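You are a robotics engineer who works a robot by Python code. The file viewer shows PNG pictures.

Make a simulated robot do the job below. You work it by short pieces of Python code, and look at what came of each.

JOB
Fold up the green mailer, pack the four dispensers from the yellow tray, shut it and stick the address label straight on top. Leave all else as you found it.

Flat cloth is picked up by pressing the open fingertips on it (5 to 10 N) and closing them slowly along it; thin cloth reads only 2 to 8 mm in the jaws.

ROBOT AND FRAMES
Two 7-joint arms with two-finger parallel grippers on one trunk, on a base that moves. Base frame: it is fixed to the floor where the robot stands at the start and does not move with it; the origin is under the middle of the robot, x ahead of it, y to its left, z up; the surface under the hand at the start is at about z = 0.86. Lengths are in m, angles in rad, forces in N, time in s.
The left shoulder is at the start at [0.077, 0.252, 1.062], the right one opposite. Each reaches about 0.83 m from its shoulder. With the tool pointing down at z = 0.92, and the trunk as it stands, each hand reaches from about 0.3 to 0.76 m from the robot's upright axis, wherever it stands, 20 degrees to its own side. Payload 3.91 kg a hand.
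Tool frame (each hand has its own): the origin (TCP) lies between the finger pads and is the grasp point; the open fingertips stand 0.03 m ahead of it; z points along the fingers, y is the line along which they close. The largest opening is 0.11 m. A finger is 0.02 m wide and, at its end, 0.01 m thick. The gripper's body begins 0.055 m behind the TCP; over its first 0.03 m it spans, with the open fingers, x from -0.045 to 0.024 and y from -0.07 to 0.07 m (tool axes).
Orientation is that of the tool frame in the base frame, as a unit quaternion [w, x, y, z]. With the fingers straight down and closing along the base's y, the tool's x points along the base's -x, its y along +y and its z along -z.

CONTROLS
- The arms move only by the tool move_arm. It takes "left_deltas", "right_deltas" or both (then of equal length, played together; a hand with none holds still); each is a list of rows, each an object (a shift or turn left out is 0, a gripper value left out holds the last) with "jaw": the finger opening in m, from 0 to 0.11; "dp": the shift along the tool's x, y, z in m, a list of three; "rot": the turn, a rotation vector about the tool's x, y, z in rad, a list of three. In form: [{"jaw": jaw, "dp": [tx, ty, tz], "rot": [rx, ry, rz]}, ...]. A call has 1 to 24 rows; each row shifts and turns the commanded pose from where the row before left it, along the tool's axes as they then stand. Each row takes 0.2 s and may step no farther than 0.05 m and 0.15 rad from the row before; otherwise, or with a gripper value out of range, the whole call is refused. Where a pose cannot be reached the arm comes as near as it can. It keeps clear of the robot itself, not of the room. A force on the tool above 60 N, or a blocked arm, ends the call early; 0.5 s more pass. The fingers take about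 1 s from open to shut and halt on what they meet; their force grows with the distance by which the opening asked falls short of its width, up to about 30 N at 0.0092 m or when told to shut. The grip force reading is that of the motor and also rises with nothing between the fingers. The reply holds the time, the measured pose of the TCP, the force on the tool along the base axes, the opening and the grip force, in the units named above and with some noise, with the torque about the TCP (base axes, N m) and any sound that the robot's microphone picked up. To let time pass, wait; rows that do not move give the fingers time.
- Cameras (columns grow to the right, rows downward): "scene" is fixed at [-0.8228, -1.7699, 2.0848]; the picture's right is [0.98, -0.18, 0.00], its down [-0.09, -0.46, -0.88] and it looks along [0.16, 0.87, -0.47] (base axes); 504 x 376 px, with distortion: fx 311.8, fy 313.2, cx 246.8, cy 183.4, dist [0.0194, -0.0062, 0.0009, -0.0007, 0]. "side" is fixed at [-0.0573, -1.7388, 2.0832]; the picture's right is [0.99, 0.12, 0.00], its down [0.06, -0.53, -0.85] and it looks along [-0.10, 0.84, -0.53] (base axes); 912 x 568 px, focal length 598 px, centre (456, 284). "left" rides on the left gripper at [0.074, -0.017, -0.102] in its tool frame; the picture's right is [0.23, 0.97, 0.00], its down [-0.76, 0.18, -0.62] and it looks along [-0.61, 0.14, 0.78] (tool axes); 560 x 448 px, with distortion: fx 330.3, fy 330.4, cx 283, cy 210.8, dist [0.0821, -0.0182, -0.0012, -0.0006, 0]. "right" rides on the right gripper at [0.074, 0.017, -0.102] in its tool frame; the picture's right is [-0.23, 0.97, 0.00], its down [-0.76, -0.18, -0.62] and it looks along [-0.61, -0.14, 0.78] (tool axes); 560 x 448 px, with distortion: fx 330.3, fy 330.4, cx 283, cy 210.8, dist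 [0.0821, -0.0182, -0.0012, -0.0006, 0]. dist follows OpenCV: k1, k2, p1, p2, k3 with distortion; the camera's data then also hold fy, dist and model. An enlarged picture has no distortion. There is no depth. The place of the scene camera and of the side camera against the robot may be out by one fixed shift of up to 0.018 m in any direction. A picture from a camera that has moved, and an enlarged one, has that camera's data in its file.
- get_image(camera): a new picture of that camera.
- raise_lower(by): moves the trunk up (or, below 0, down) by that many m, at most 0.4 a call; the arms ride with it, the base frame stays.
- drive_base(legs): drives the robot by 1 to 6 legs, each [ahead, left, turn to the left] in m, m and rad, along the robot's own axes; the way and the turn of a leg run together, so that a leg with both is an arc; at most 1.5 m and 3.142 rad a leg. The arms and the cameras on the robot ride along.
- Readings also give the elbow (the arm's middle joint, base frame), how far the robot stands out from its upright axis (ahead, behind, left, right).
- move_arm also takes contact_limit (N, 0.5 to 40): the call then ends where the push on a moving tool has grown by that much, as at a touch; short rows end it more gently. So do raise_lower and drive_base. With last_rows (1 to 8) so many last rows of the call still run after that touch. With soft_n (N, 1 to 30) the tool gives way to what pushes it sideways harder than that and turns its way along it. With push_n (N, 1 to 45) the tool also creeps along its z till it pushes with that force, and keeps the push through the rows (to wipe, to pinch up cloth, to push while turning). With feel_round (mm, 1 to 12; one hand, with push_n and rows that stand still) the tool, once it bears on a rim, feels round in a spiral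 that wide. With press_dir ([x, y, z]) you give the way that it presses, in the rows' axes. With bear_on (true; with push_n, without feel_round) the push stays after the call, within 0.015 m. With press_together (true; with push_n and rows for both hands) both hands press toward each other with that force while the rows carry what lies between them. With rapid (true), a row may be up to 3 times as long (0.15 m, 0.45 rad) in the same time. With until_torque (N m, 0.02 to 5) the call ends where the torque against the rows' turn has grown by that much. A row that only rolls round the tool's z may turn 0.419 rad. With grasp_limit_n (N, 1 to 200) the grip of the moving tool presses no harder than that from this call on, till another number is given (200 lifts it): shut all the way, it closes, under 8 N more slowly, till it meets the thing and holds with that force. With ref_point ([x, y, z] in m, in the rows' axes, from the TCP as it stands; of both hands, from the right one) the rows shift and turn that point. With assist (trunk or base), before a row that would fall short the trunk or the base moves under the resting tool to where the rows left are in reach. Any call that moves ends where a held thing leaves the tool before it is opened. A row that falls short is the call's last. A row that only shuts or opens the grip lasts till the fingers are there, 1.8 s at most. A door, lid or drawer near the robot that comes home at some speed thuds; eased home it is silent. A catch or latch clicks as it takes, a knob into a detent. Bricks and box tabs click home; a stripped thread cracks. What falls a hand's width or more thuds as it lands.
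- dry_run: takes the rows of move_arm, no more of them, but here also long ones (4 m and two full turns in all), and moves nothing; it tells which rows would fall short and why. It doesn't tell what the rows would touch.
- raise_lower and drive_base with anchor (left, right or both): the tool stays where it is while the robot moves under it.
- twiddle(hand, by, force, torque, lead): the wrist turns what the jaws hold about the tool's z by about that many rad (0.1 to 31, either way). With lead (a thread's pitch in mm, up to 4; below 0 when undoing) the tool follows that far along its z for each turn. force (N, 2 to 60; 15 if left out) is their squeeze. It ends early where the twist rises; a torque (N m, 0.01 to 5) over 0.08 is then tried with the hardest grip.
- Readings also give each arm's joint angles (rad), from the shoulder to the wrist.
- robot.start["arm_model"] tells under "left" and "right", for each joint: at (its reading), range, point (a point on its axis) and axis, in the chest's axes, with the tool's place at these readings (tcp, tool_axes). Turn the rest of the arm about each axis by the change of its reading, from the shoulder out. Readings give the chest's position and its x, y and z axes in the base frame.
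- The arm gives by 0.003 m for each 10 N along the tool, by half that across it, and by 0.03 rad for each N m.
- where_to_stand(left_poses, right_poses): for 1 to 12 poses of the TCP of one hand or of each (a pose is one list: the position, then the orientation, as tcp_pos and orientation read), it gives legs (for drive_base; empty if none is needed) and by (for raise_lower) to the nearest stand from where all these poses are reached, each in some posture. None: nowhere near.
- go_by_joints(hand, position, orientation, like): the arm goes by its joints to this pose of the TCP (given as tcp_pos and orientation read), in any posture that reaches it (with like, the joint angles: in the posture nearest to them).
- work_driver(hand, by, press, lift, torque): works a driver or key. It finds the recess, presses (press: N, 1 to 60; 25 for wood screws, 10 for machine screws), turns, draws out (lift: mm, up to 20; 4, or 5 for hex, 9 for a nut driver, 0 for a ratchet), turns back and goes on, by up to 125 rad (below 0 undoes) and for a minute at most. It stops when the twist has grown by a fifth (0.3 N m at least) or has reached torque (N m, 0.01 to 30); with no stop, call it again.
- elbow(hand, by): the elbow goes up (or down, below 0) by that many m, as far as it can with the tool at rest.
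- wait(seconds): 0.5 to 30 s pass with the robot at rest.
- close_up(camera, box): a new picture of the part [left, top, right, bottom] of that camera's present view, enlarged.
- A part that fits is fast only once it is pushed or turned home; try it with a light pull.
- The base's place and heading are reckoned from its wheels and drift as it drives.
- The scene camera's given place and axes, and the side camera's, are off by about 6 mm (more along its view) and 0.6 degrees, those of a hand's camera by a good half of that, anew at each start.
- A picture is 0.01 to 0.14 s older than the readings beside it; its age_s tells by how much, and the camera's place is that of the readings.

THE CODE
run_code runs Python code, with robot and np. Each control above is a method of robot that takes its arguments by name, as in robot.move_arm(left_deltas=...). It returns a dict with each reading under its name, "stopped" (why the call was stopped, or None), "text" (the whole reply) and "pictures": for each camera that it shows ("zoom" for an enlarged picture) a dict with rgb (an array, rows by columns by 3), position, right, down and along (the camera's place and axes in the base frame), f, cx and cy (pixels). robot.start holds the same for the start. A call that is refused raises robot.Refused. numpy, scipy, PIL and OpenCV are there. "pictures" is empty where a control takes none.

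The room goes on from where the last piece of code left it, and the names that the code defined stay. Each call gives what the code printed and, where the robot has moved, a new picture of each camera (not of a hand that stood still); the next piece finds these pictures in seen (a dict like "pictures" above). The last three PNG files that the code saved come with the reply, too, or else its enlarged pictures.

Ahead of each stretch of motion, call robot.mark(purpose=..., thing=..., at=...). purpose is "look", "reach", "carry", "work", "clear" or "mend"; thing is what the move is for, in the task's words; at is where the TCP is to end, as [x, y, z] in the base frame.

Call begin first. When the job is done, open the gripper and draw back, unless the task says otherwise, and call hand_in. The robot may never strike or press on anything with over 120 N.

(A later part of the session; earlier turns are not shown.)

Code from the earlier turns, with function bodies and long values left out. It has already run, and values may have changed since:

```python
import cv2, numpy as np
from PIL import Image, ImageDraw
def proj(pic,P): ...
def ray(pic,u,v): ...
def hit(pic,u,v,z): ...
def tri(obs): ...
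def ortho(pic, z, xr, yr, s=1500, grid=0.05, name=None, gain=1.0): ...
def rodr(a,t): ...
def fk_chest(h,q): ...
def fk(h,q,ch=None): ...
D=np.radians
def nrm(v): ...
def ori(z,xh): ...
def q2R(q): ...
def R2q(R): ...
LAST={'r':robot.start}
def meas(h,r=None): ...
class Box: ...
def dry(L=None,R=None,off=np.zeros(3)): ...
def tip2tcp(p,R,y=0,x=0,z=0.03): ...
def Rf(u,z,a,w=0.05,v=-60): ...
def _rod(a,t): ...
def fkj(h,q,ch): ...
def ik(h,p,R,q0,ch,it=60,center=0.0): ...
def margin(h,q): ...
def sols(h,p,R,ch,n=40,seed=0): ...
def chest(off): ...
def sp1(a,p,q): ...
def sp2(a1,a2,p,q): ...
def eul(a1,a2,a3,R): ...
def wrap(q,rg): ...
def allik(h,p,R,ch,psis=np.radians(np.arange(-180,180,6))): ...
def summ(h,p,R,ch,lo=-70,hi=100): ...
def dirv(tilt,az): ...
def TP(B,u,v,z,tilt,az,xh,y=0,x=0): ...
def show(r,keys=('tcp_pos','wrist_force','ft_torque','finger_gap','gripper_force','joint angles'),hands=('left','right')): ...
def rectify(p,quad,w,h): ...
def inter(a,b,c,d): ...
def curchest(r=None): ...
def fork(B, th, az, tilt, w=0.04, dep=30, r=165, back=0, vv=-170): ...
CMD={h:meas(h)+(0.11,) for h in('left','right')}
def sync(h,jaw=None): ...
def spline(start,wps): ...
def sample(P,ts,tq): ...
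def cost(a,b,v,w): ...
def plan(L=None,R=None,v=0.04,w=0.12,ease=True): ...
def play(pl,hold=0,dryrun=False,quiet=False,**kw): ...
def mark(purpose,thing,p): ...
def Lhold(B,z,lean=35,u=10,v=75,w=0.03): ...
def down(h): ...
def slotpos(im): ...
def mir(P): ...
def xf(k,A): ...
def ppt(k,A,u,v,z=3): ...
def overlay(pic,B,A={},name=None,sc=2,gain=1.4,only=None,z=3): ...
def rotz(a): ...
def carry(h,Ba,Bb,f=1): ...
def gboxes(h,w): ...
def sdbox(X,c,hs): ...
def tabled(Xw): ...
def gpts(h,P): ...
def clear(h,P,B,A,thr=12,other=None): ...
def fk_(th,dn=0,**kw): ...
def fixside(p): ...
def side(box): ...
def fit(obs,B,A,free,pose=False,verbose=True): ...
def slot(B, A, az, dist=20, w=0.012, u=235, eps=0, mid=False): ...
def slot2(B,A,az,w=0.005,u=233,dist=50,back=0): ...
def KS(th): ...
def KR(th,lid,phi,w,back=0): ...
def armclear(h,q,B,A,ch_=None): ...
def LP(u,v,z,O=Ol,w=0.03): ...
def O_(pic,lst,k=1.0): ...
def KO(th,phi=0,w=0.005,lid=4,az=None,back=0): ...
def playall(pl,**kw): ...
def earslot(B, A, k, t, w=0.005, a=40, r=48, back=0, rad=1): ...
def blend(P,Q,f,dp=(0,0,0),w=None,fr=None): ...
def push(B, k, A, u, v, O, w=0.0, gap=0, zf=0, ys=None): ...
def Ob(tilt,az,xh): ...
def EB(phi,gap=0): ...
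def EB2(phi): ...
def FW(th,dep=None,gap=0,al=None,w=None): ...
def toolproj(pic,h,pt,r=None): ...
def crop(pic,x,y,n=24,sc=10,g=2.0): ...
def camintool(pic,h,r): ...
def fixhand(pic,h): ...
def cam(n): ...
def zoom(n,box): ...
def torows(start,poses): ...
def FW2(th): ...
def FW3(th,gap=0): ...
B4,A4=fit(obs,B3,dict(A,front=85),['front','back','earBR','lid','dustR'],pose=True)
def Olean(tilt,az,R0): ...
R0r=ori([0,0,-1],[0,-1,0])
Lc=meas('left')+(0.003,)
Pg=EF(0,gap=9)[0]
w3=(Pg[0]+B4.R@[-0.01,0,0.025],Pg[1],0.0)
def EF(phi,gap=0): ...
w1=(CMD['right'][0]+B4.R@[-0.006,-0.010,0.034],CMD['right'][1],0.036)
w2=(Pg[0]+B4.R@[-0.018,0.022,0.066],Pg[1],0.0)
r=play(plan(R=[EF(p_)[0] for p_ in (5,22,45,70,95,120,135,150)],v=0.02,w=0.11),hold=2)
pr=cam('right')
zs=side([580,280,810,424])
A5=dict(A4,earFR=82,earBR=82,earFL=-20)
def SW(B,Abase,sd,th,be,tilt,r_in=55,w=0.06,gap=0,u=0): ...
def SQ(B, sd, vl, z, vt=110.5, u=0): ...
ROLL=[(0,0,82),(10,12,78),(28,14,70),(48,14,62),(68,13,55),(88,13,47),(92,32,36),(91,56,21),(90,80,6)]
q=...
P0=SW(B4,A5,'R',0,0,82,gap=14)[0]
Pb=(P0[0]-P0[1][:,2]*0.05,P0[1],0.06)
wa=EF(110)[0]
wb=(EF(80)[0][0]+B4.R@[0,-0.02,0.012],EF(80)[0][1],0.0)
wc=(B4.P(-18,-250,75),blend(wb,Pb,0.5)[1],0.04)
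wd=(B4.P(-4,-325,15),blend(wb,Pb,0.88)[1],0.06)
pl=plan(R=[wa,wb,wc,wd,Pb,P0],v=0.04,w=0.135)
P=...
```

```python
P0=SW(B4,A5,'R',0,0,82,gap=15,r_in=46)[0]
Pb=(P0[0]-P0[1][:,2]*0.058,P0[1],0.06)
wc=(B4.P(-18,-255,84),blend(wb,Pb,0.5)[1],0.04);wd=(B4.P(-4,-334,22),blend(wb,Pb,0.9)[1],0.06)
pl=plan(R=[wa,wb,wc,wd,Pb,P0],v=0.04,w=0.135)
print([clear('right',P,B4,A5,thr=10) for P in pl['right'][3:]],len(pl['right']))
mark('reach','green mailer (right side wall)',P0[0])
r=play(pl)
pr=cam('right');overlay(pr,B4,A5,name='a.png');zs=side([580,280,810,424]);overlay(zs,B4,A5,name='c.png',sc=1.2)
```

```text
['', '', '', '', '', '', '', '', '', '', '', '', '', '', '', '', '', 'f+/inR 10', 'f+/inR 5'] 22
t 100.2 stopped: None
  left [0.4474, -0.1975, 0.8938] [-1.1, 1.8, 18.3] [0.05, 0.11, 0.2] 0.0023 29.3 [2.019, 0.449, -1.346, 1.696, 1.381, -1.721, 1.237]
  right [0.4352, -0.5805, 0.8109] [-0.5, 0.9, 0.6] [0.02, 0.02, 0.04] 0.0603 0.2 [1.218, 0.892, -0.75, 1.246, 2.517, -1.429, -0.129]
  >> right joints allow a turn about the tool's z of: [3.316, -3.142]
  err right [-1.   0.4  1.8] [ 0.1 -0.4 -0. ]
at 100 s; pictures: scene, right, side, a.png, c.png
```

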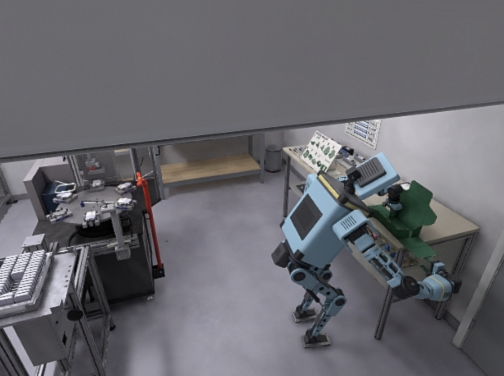

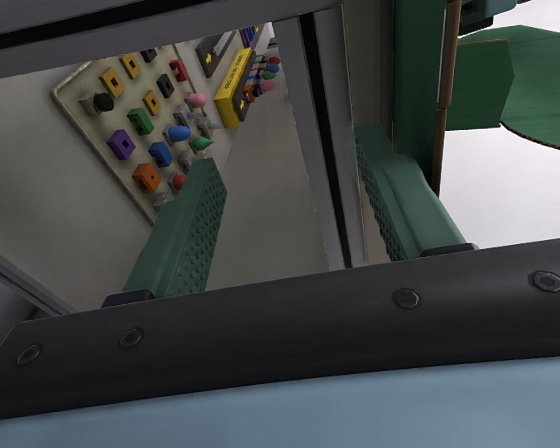

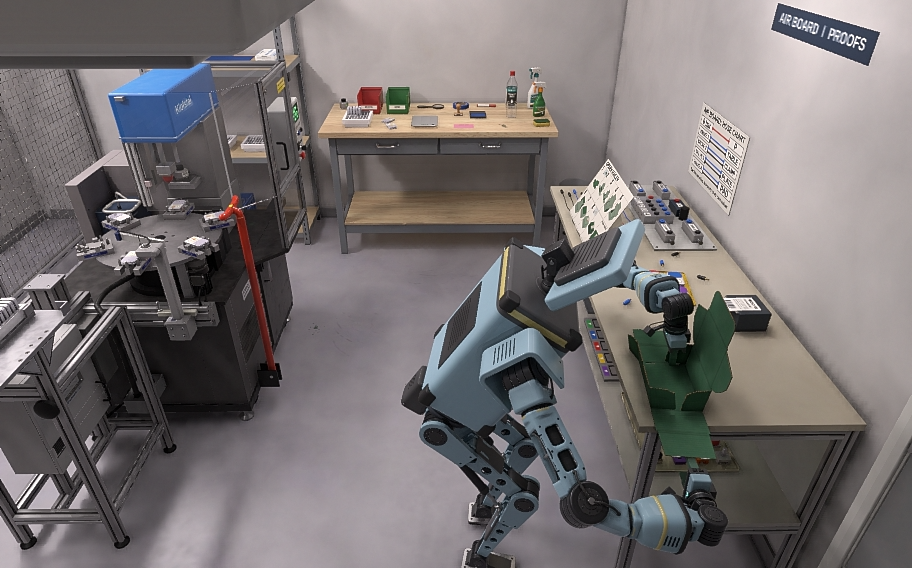

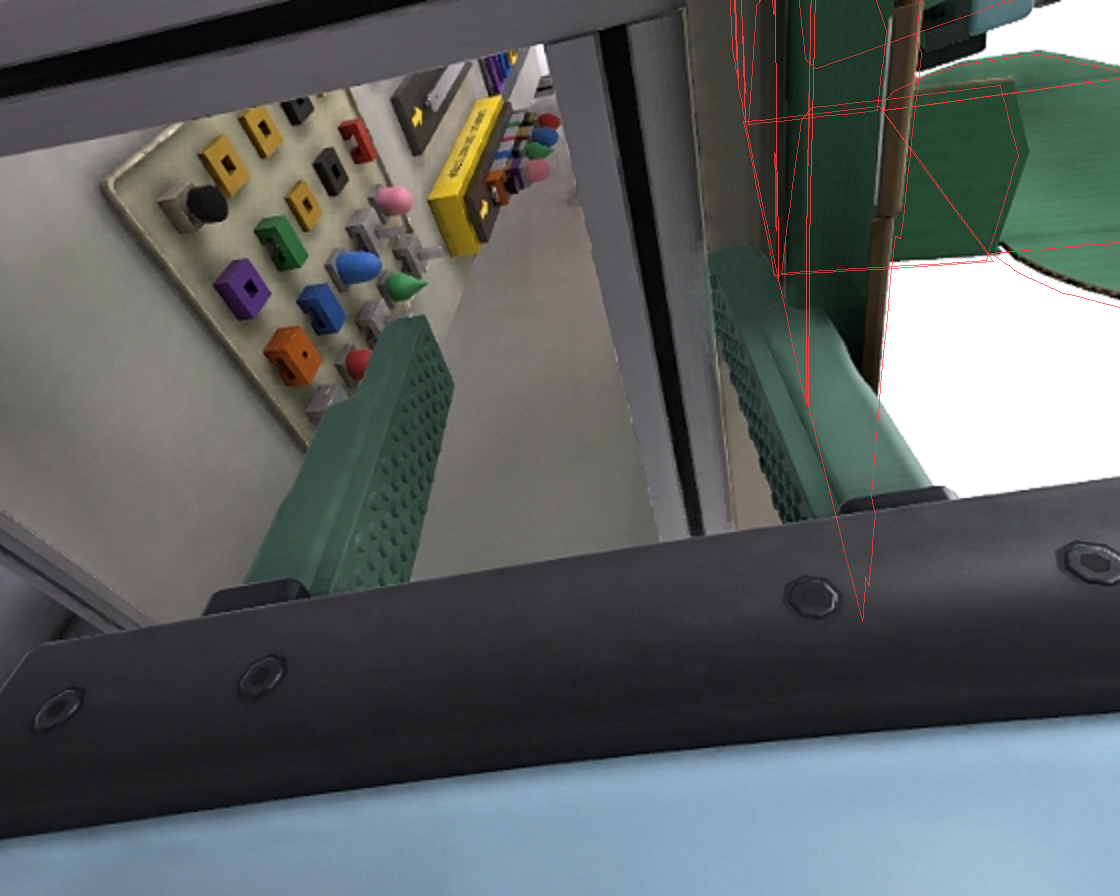

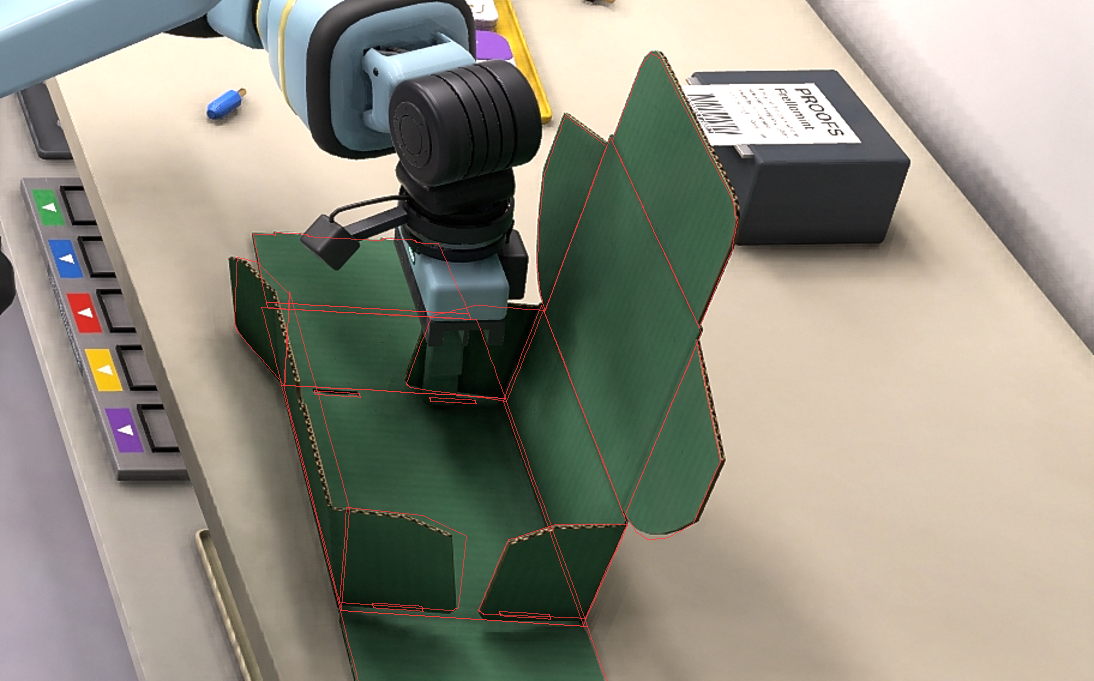

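```python
A5.update(front=76)
sync('right',0.06)
RK=[(0,0,82,46),(10,12,78,47),(28,14,70,50),(48,14,62,54),(68,13,55,56),(88,13,47,57),(92,32,36,56),(91,56,21,54)]
wp=[SW(B4,A5,'R',th,be,t,r_in=ri)[0] for th,be,t,ri in RK]
mark('work','green mailer (roll right side wall over)',wp[-1][0])
r=play(plan(R=wp,v=0.022,w=0.1),hold=2);print(r['right_mean force'],r['left_mean force'])
Aa=SW(B4,A5,'R',91,56,21)[1]
pr=cam('right');overlay(pr,B4,Aa,name='a.png');zs=side([580,280,810,424]);overlay(zs,B4,Aa,name='c.png',sc=1.2)
```

```text
t 104.3 stopped: None
  left [0.4474, -0.1975, 0.8938] [-1.5, 3.0, 21.0] [0.04, 0.1, 0.19] 0.0023 30.1 [2.018, 0.449, -1.347, 1.696, 1.379, -1.719, 1.236]
  right [0.4331, -0.4052, 0.9985] [0.4, -0.9, 2.7] [0.09, 0.01, -0.06] 0.0603 0.1 [2.094, 0.6, -1.162, 1.693, 1.761, -1.637, 1.094]
  >> right joints allow a turn about the tool's z of: [1.92, -4.014]
  err right [ 2.8 -0.1  0.8] [-0.   0.  -0.1]
[1.01, -0.34, 2.16] [-1.55, 1.51, 20.83]
at 104 s; pictures: scene, right, side, a.png, c.png
```

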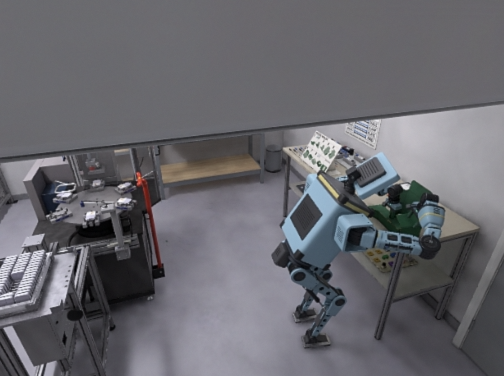

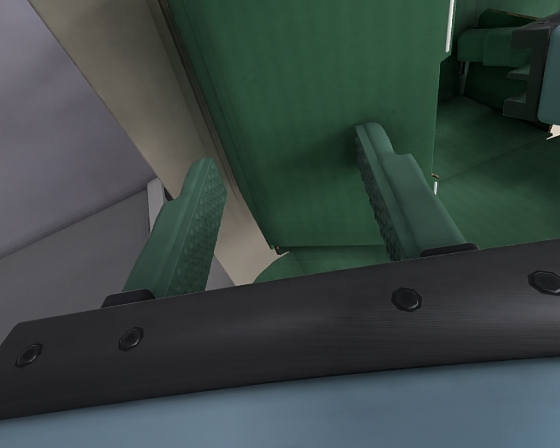

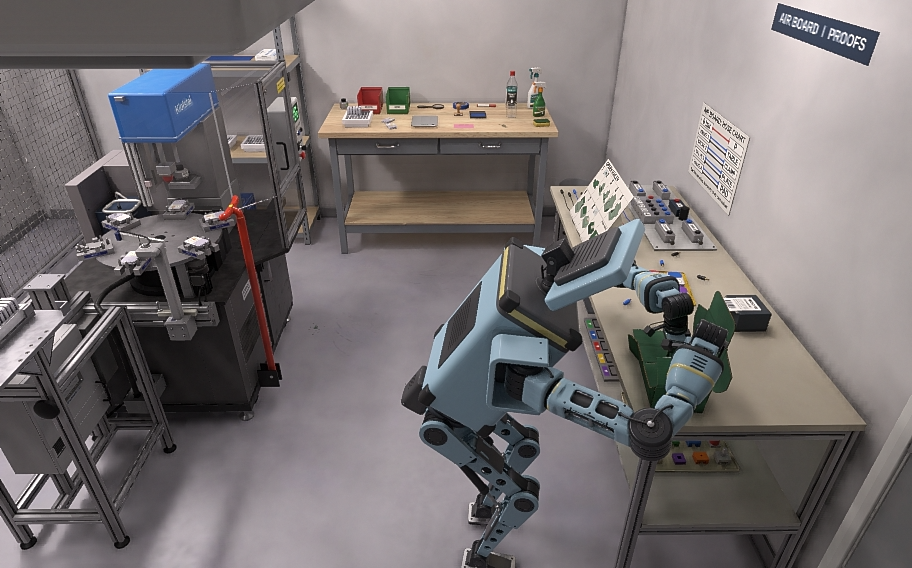

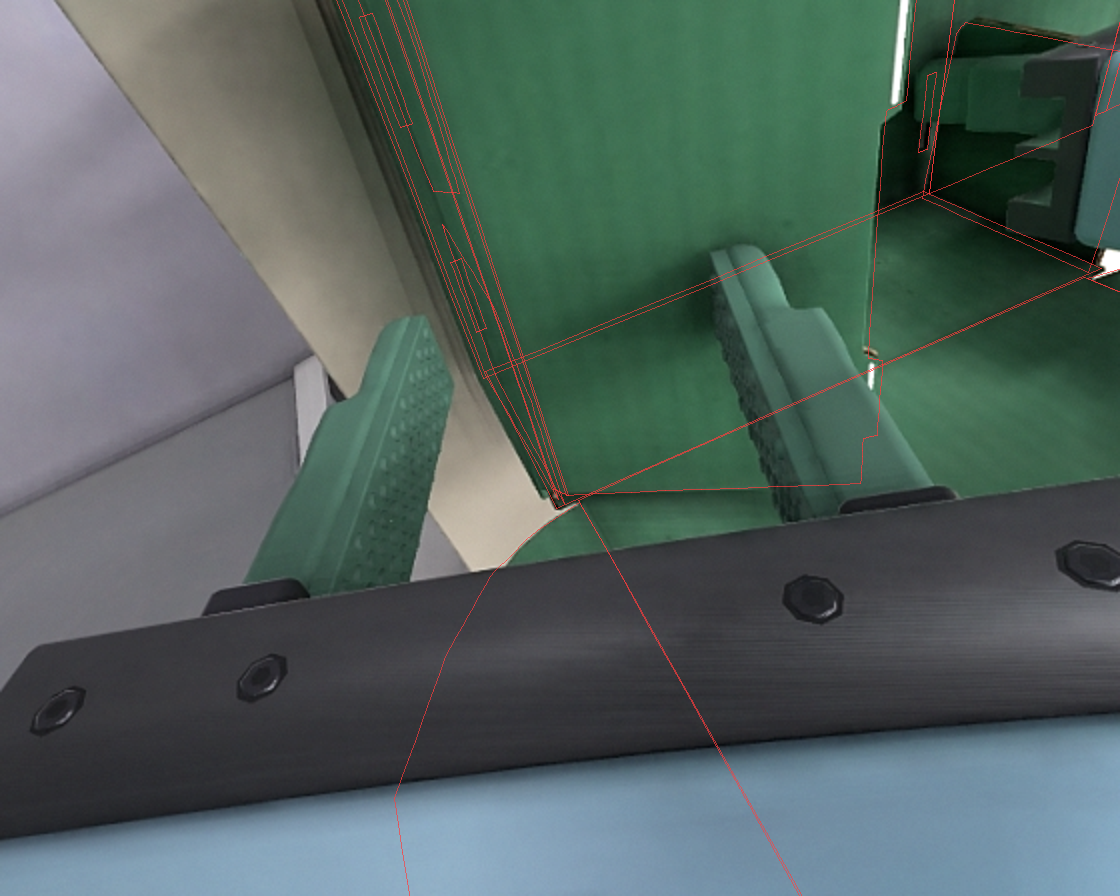

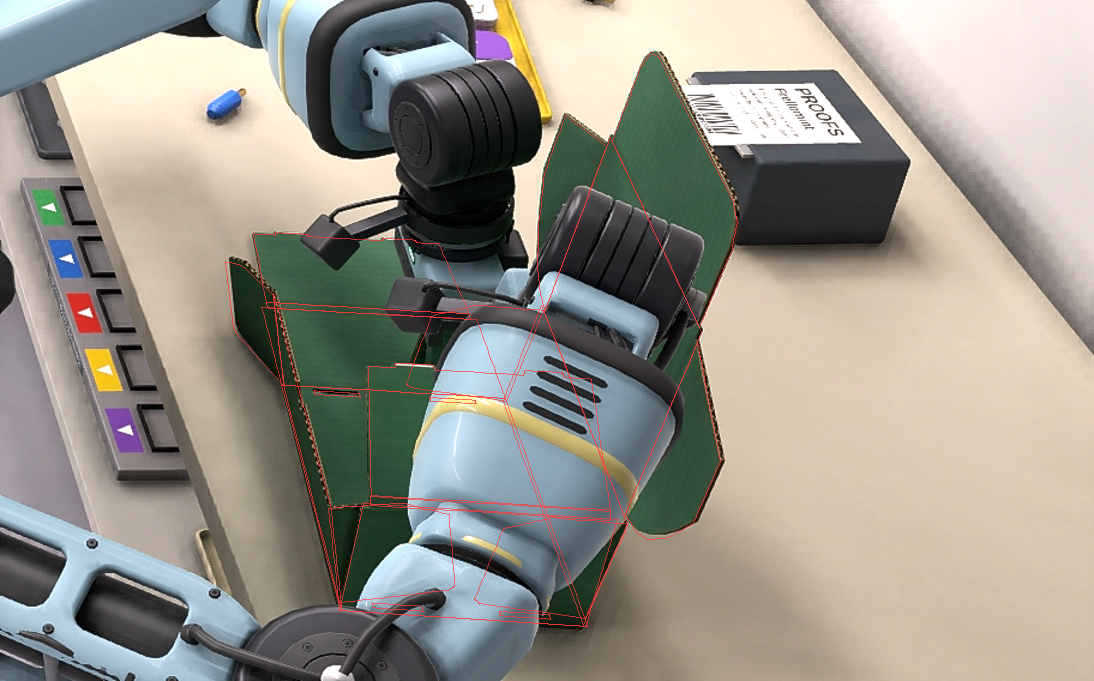

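```python
wp=[SW(B4,A5,'R',90,80,6,r_in=53)[0],SQ(B4,'R',51,84,111),SQ(B4,'R',53,62,113),SQ(B4,'R',65,38,111)]
mark('work','green mailer (roll right side wall over)',wp[-1][0])
r=play(plan(R=wp,v=0.012,w=0.08),hold=3,contact_limit=15);print(r.get('right_mean force'),r.get('left_mean force'))
Aa=dict(A5,outR=90,stripR=73,inR=73,earFR=90,earBR=90)
pr=cam('right');overlay(pr,B4,Aa,name='a.png');zs=side([600,330,750,424]);overlay(zs,B4,Aa,name='c.png',sc=1.2)
pL=cam('left');overlay(pL,B4,Aa,name='b.png')
```

```text
t 108.0 stopped: stopped in row 9 (right hand): the force on the tool changed by as much as was asked; the commanded pose now lies on the row's line, as far along as the tool got
  left [0.4474, -0.1975, 0.8938] [-1.8, 2.4, 20.5] [-0.04, 0.14, 0.16] 0.0023 29.9 [2.019, 0.45, -1.344, 1.696, 1.381, -1.719, 1.236]
  right [0.4302, -0.3876, 0.9462] [0.7, -2.1, 0.6] [0.06, 0.03, -0.03] 0.048 7.0 [2.204, 0.445, -1.429, 1.644, 1.655, -1.731, 1.183]
  >> right joints allow a turn about the tool's z of: [1.745, -4.189] | stopped in row 9 (right hand): the force on the tool changed by as much as was asked; the commanded pose now lies on the row's line, as far along as the tool got
  err right [ 0.4  3.3 18.7] [ 0.5  0.4 -0.3]
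None None
at 108 s; pictures: scene, right, side, a.png, c.png, b.png
```

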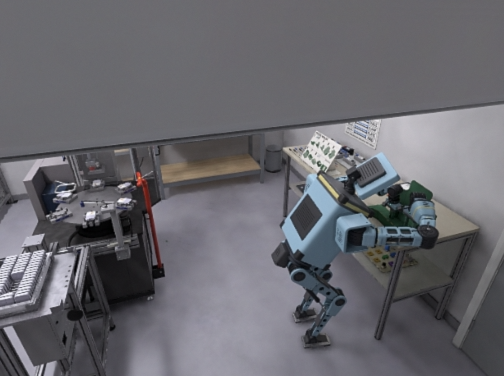

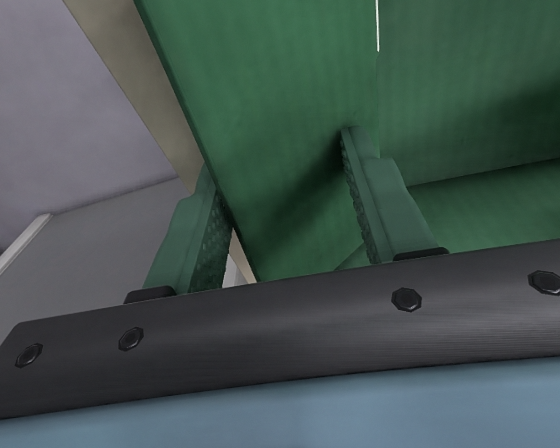

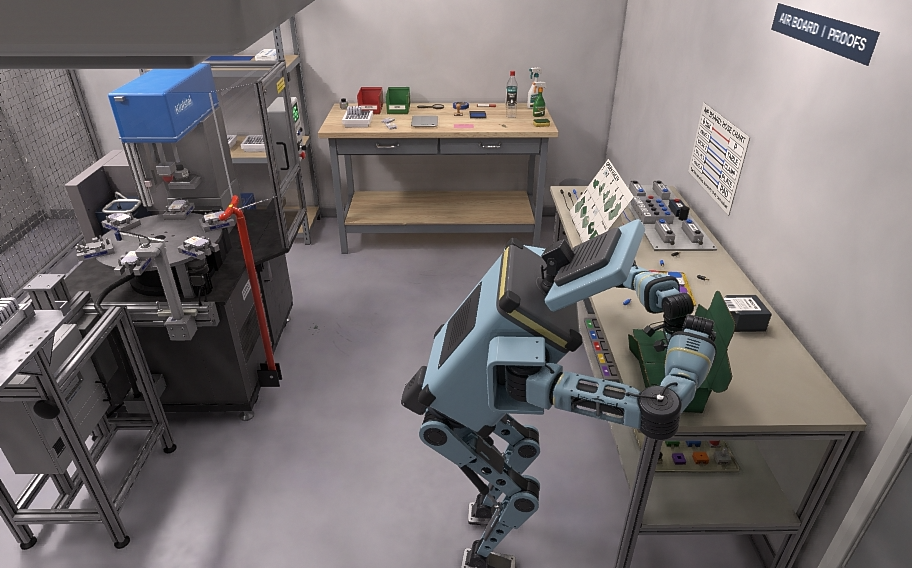

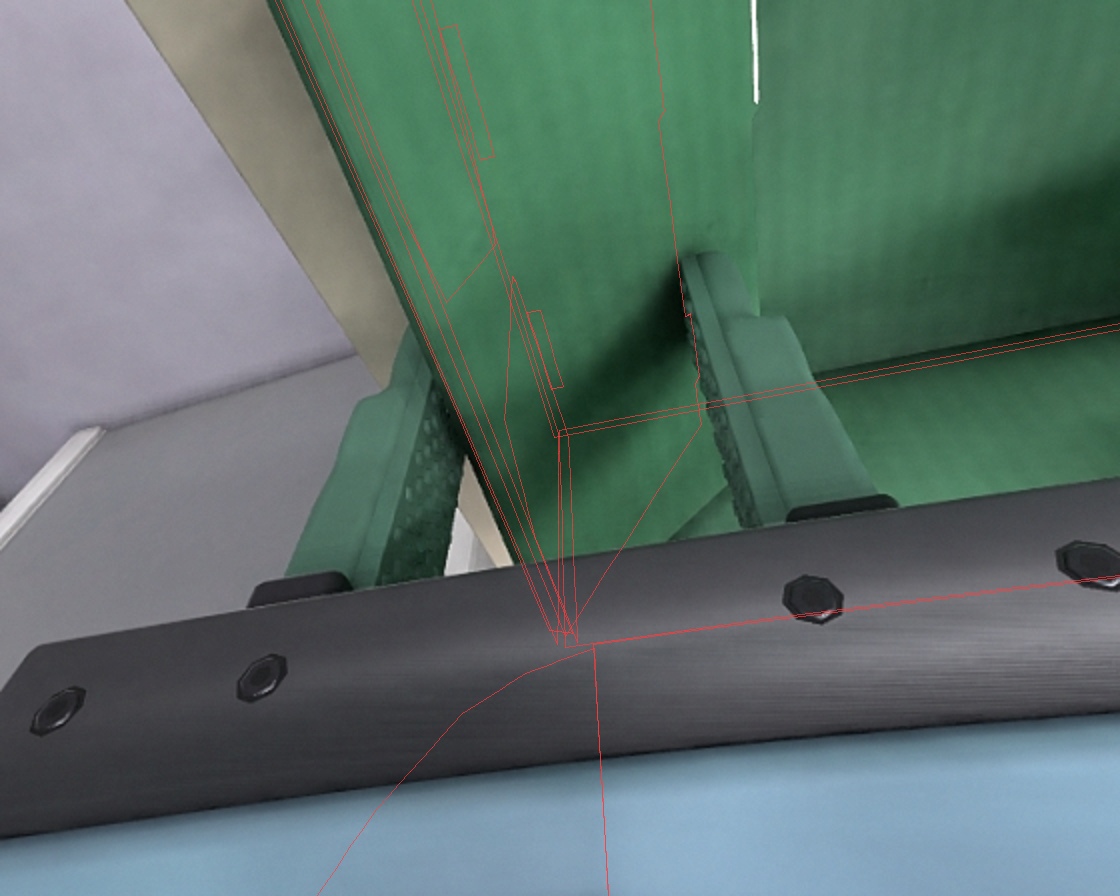

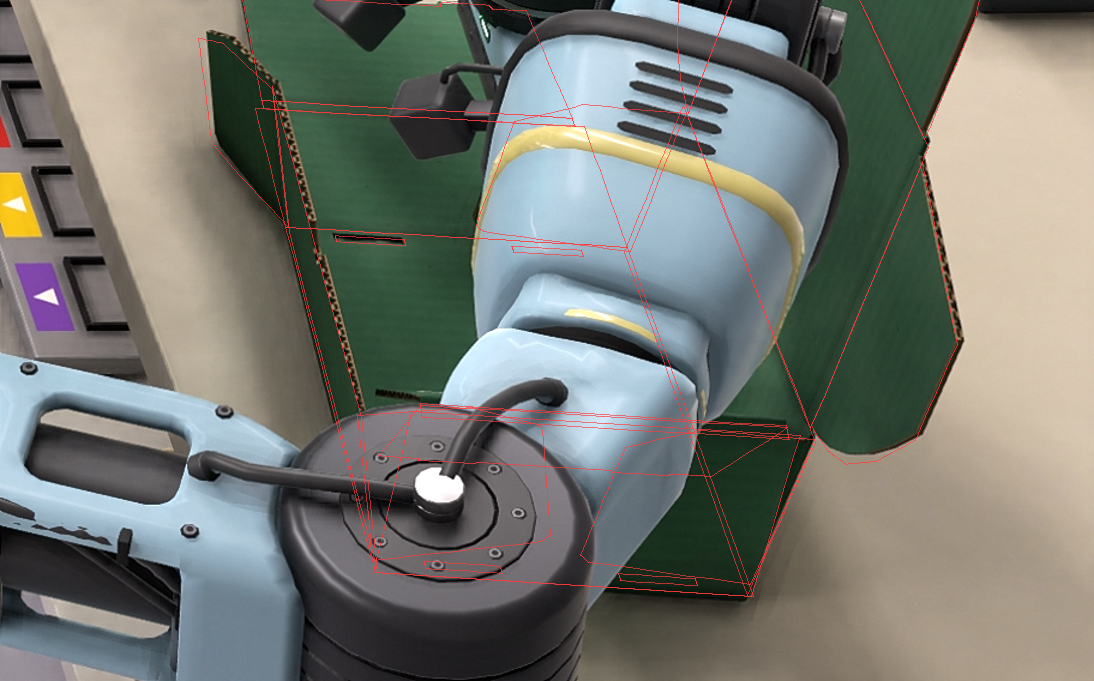

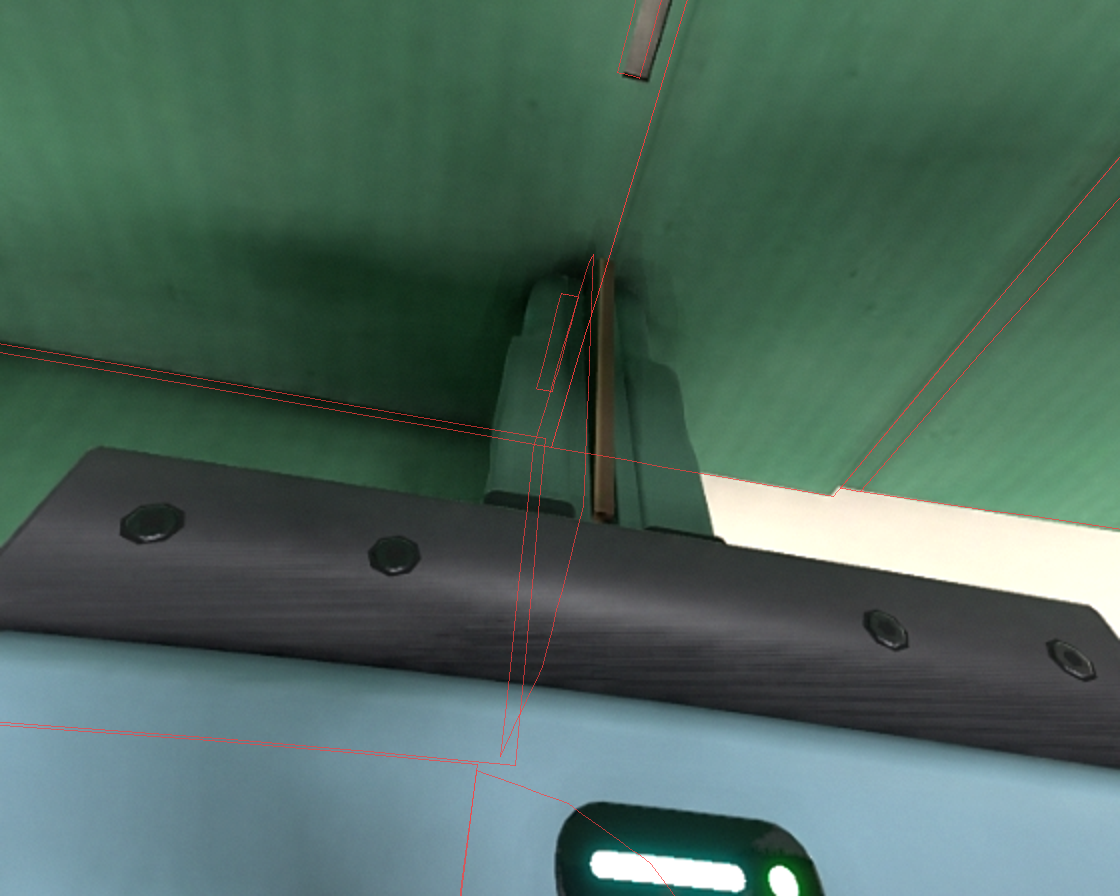

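```python
sync('right',0.048);print(B4.inv(CMD['right'][0]))
wp=[SQ(B4,'R',63.5,46,112),SQ(B4,'R',64,33,112.5)]
wp=[(a[0],a[1],0.0485) for a in wp]
r=play(plan(R=wp,v=0.005,ease=False),hold=1,contact_limit=20,grasp_limit_n=200)
Aa=dict(A5,outR=90,stripR=73,inR=73,earFR=90,earBR=90)
pr=cam('right');overlay(pr,B4,Aa,name='a.png');zs=side([600,330,750,424]);overlay(zs,B4,Aa,name='c.png',sc=1.2)
```

```text
[  0.4668 -84.6745  86.7   ]
t 109.5 stopped: stopped in row 5 (right hand): the force on the tool changed by as much as was asked; the commanded pose now lies on the row's line, as far along as the tool got
  left [0.4475, -0.1976, 0.8938] [-1.0, 0.7, 20.2] [-0.06, 0.11, 0.19] 0.0023 30.3 [2.019, 0.449, -1.344, 1.696, 1.381, -1.719, 1.236]
  right [0.4309, -0.3888, 0.9392] [-1.5, 1.2, 0.3] [0.32, 0.04, -0.09] 0.0503 5.6 [2.187, 0.45, -1.426, 1.658, 1.634, -1.723, 1.178]
  >> right joints allow a turn about the tool's z of: [1.745, -4.189] | stopped in row 5 (right hand): the force on the tool changed by as much as was asked; the commanded pose now lies on the row's line, as far along as the tool got
  err right [ 1.   2.4 16.7] [ 0.6 -0.1  0.3]
at 110 s; pictures: scene, right, side, a.png, c.png
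```

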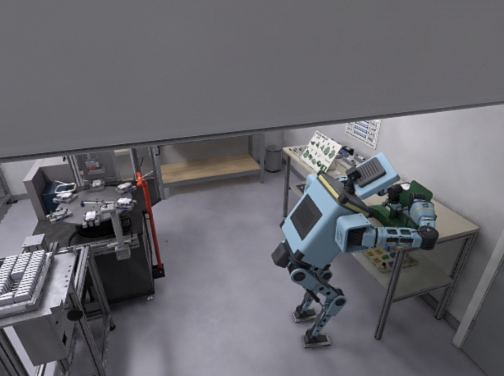

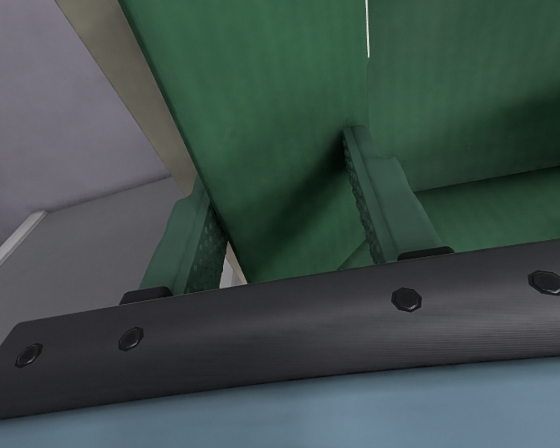

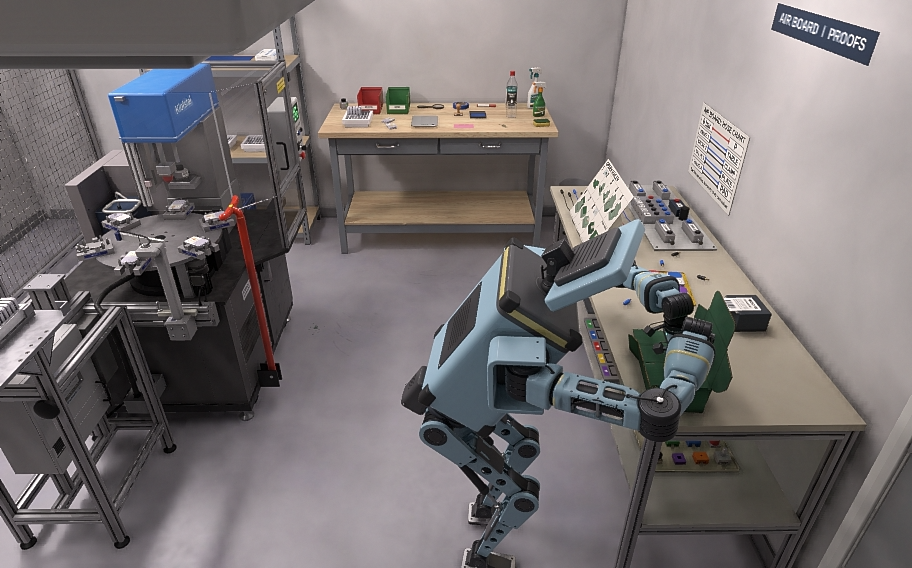

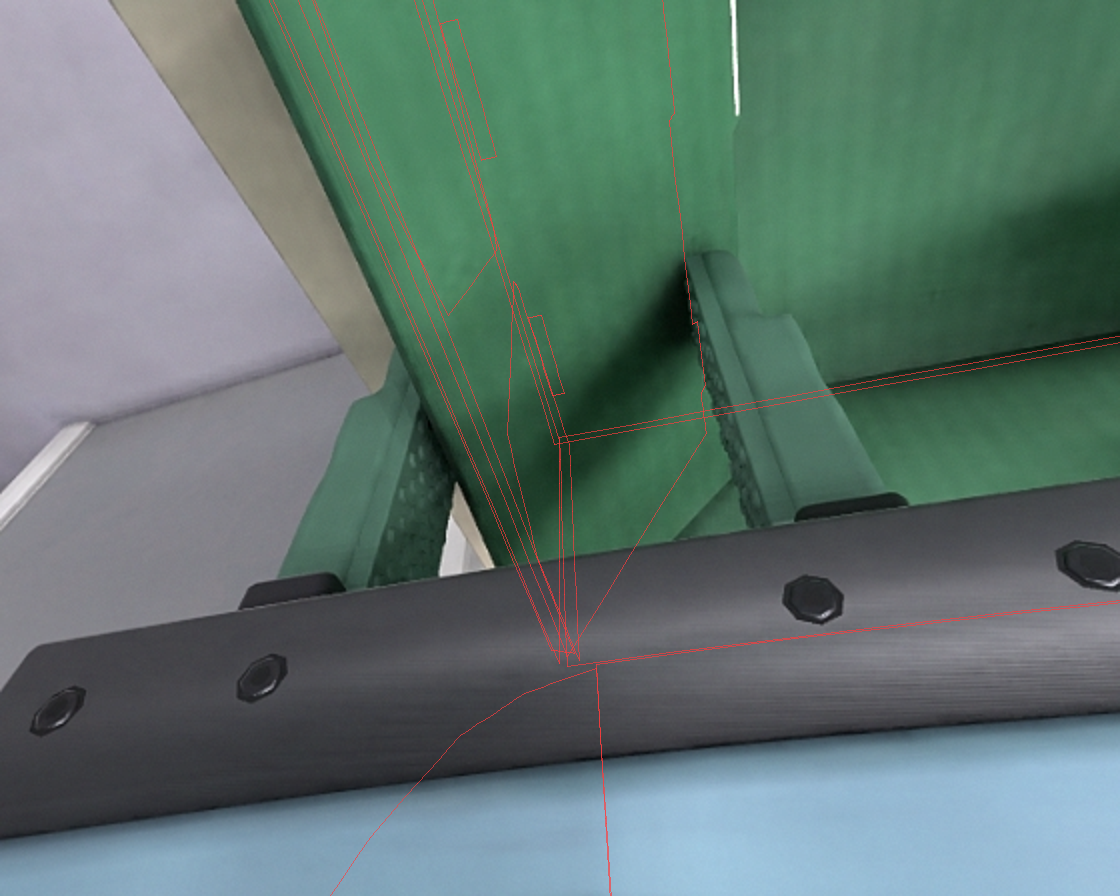

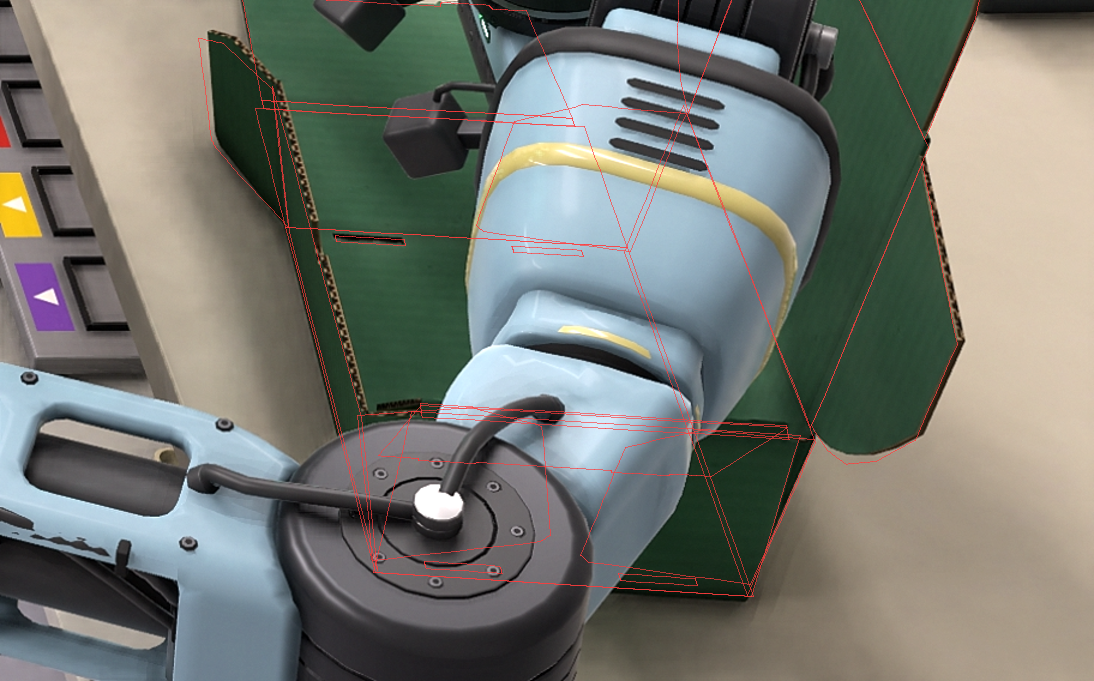

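```python
z1=robot.close_up(camera='scene',box=[380,205,440,250])['pictures']['zoom']
Image.fromarray(np.clip(z1['rgb']*1.7,0,255).astype(np.uint8)).resize((1008,752),Image.BICUBIC).save('a.png')
z2=side([630,365,730,427]);Image.fromarray(np.clip(z2['rgb']*2.2,0,255).astype(np.uint8)).save('b.png')
Image.fromarray(np.clip(pr['rgb']*2.0,0,255).astype(np.uint8)).resize((1120,896),Image.BICUBIC).save('c.png')
```

```text
at 110 s; pictures: a.png, b.png, c.png
```

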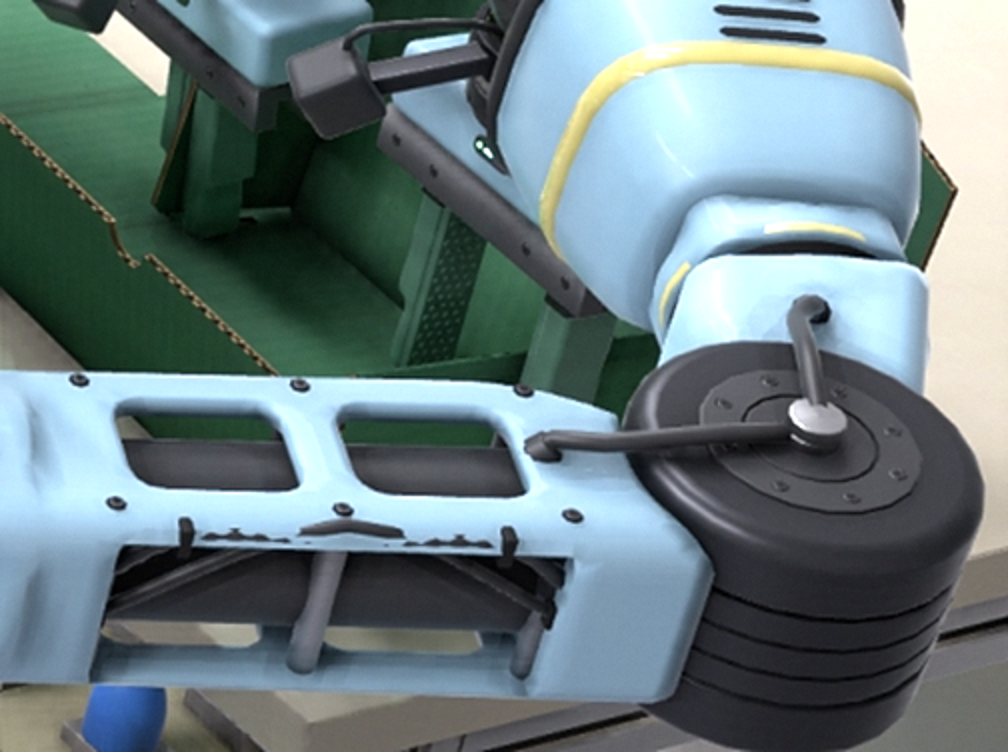

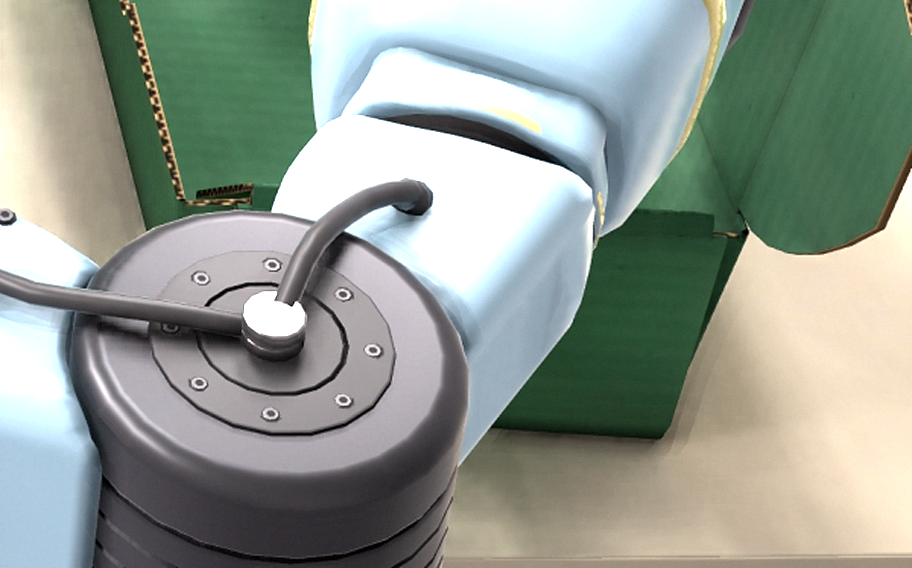

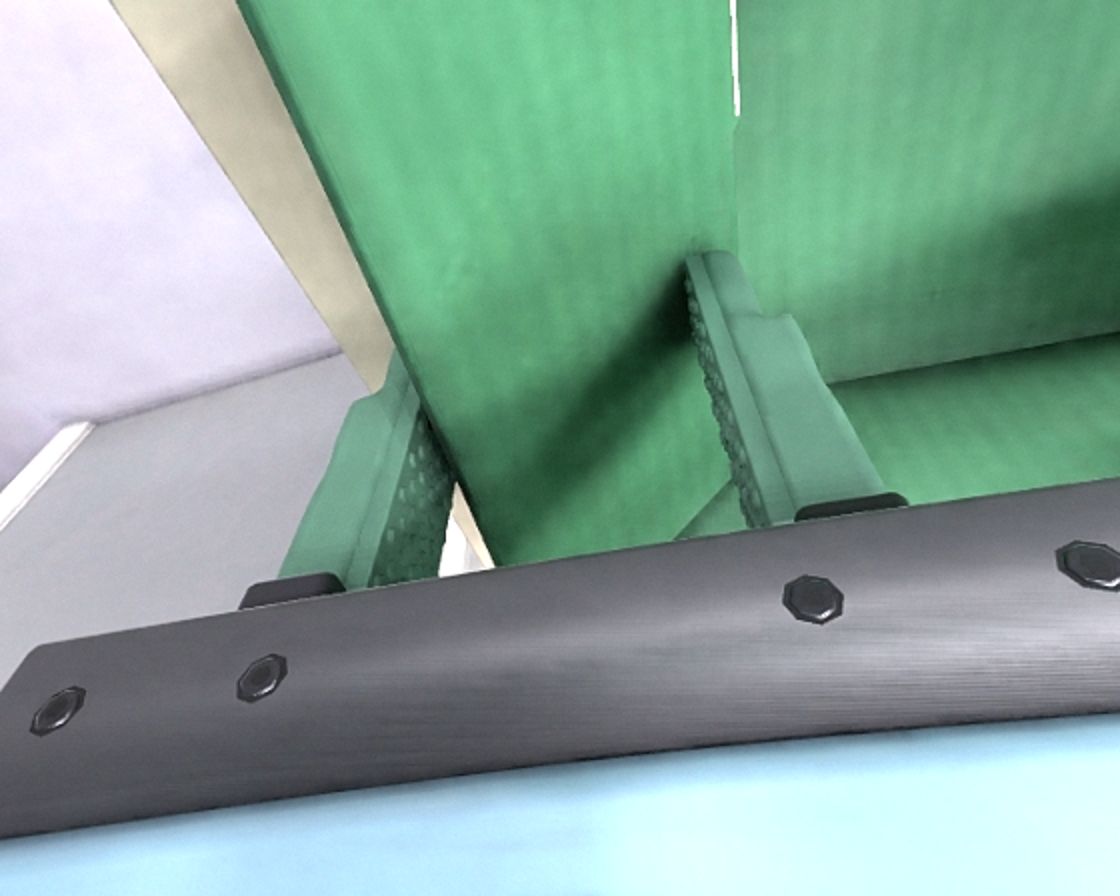

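```python
def hitv(pic,u,v,B,vv):
    d=B.R.T@ray(pic,u,v);o=B.inv(pic['position']);return o+d*(vv-o[1])/d[1]
z3=side([690,378,730,403]);z4=side([640,378,680,403])
for nm,z_ in(('a.png',z3),('b.png',z4)): Image.fromarray(np.clip(z_['rgb']*2.6,0,255).astype(np.uint8)).save(nm)
for n,(u,v),vv in [('outer bottom',(662,437),-108.5),('outer top',(727,240),-108.5),('strip top',(712,213),-104),('wall top',(745,232),-105),('ear top B',(720,234),-104),('front wall top',(182,202),-105),('ear F',(250,200),-104),('strip F',(252,185),-104)]:
    print(n,hitv(z2,u,v,B4,vv))
```

```text
outer bottom [  70.4249 -108.5       2.3315]
outer top [  72.1387 -108.5      84.6256]
strip top [  67.4227 -104.       91.1208]
wall top [  78.256  -105.       85.2176]
ear top B [  71.5873 -104.       82.9408]
front wall top [ -89.8919 -105.       83.4414]
ear F [ -69.4894 -104.       85.0509]
strip F [ -69.9527 -104.       91.1168]
at 110 s; pictures: a.png, b.png
```

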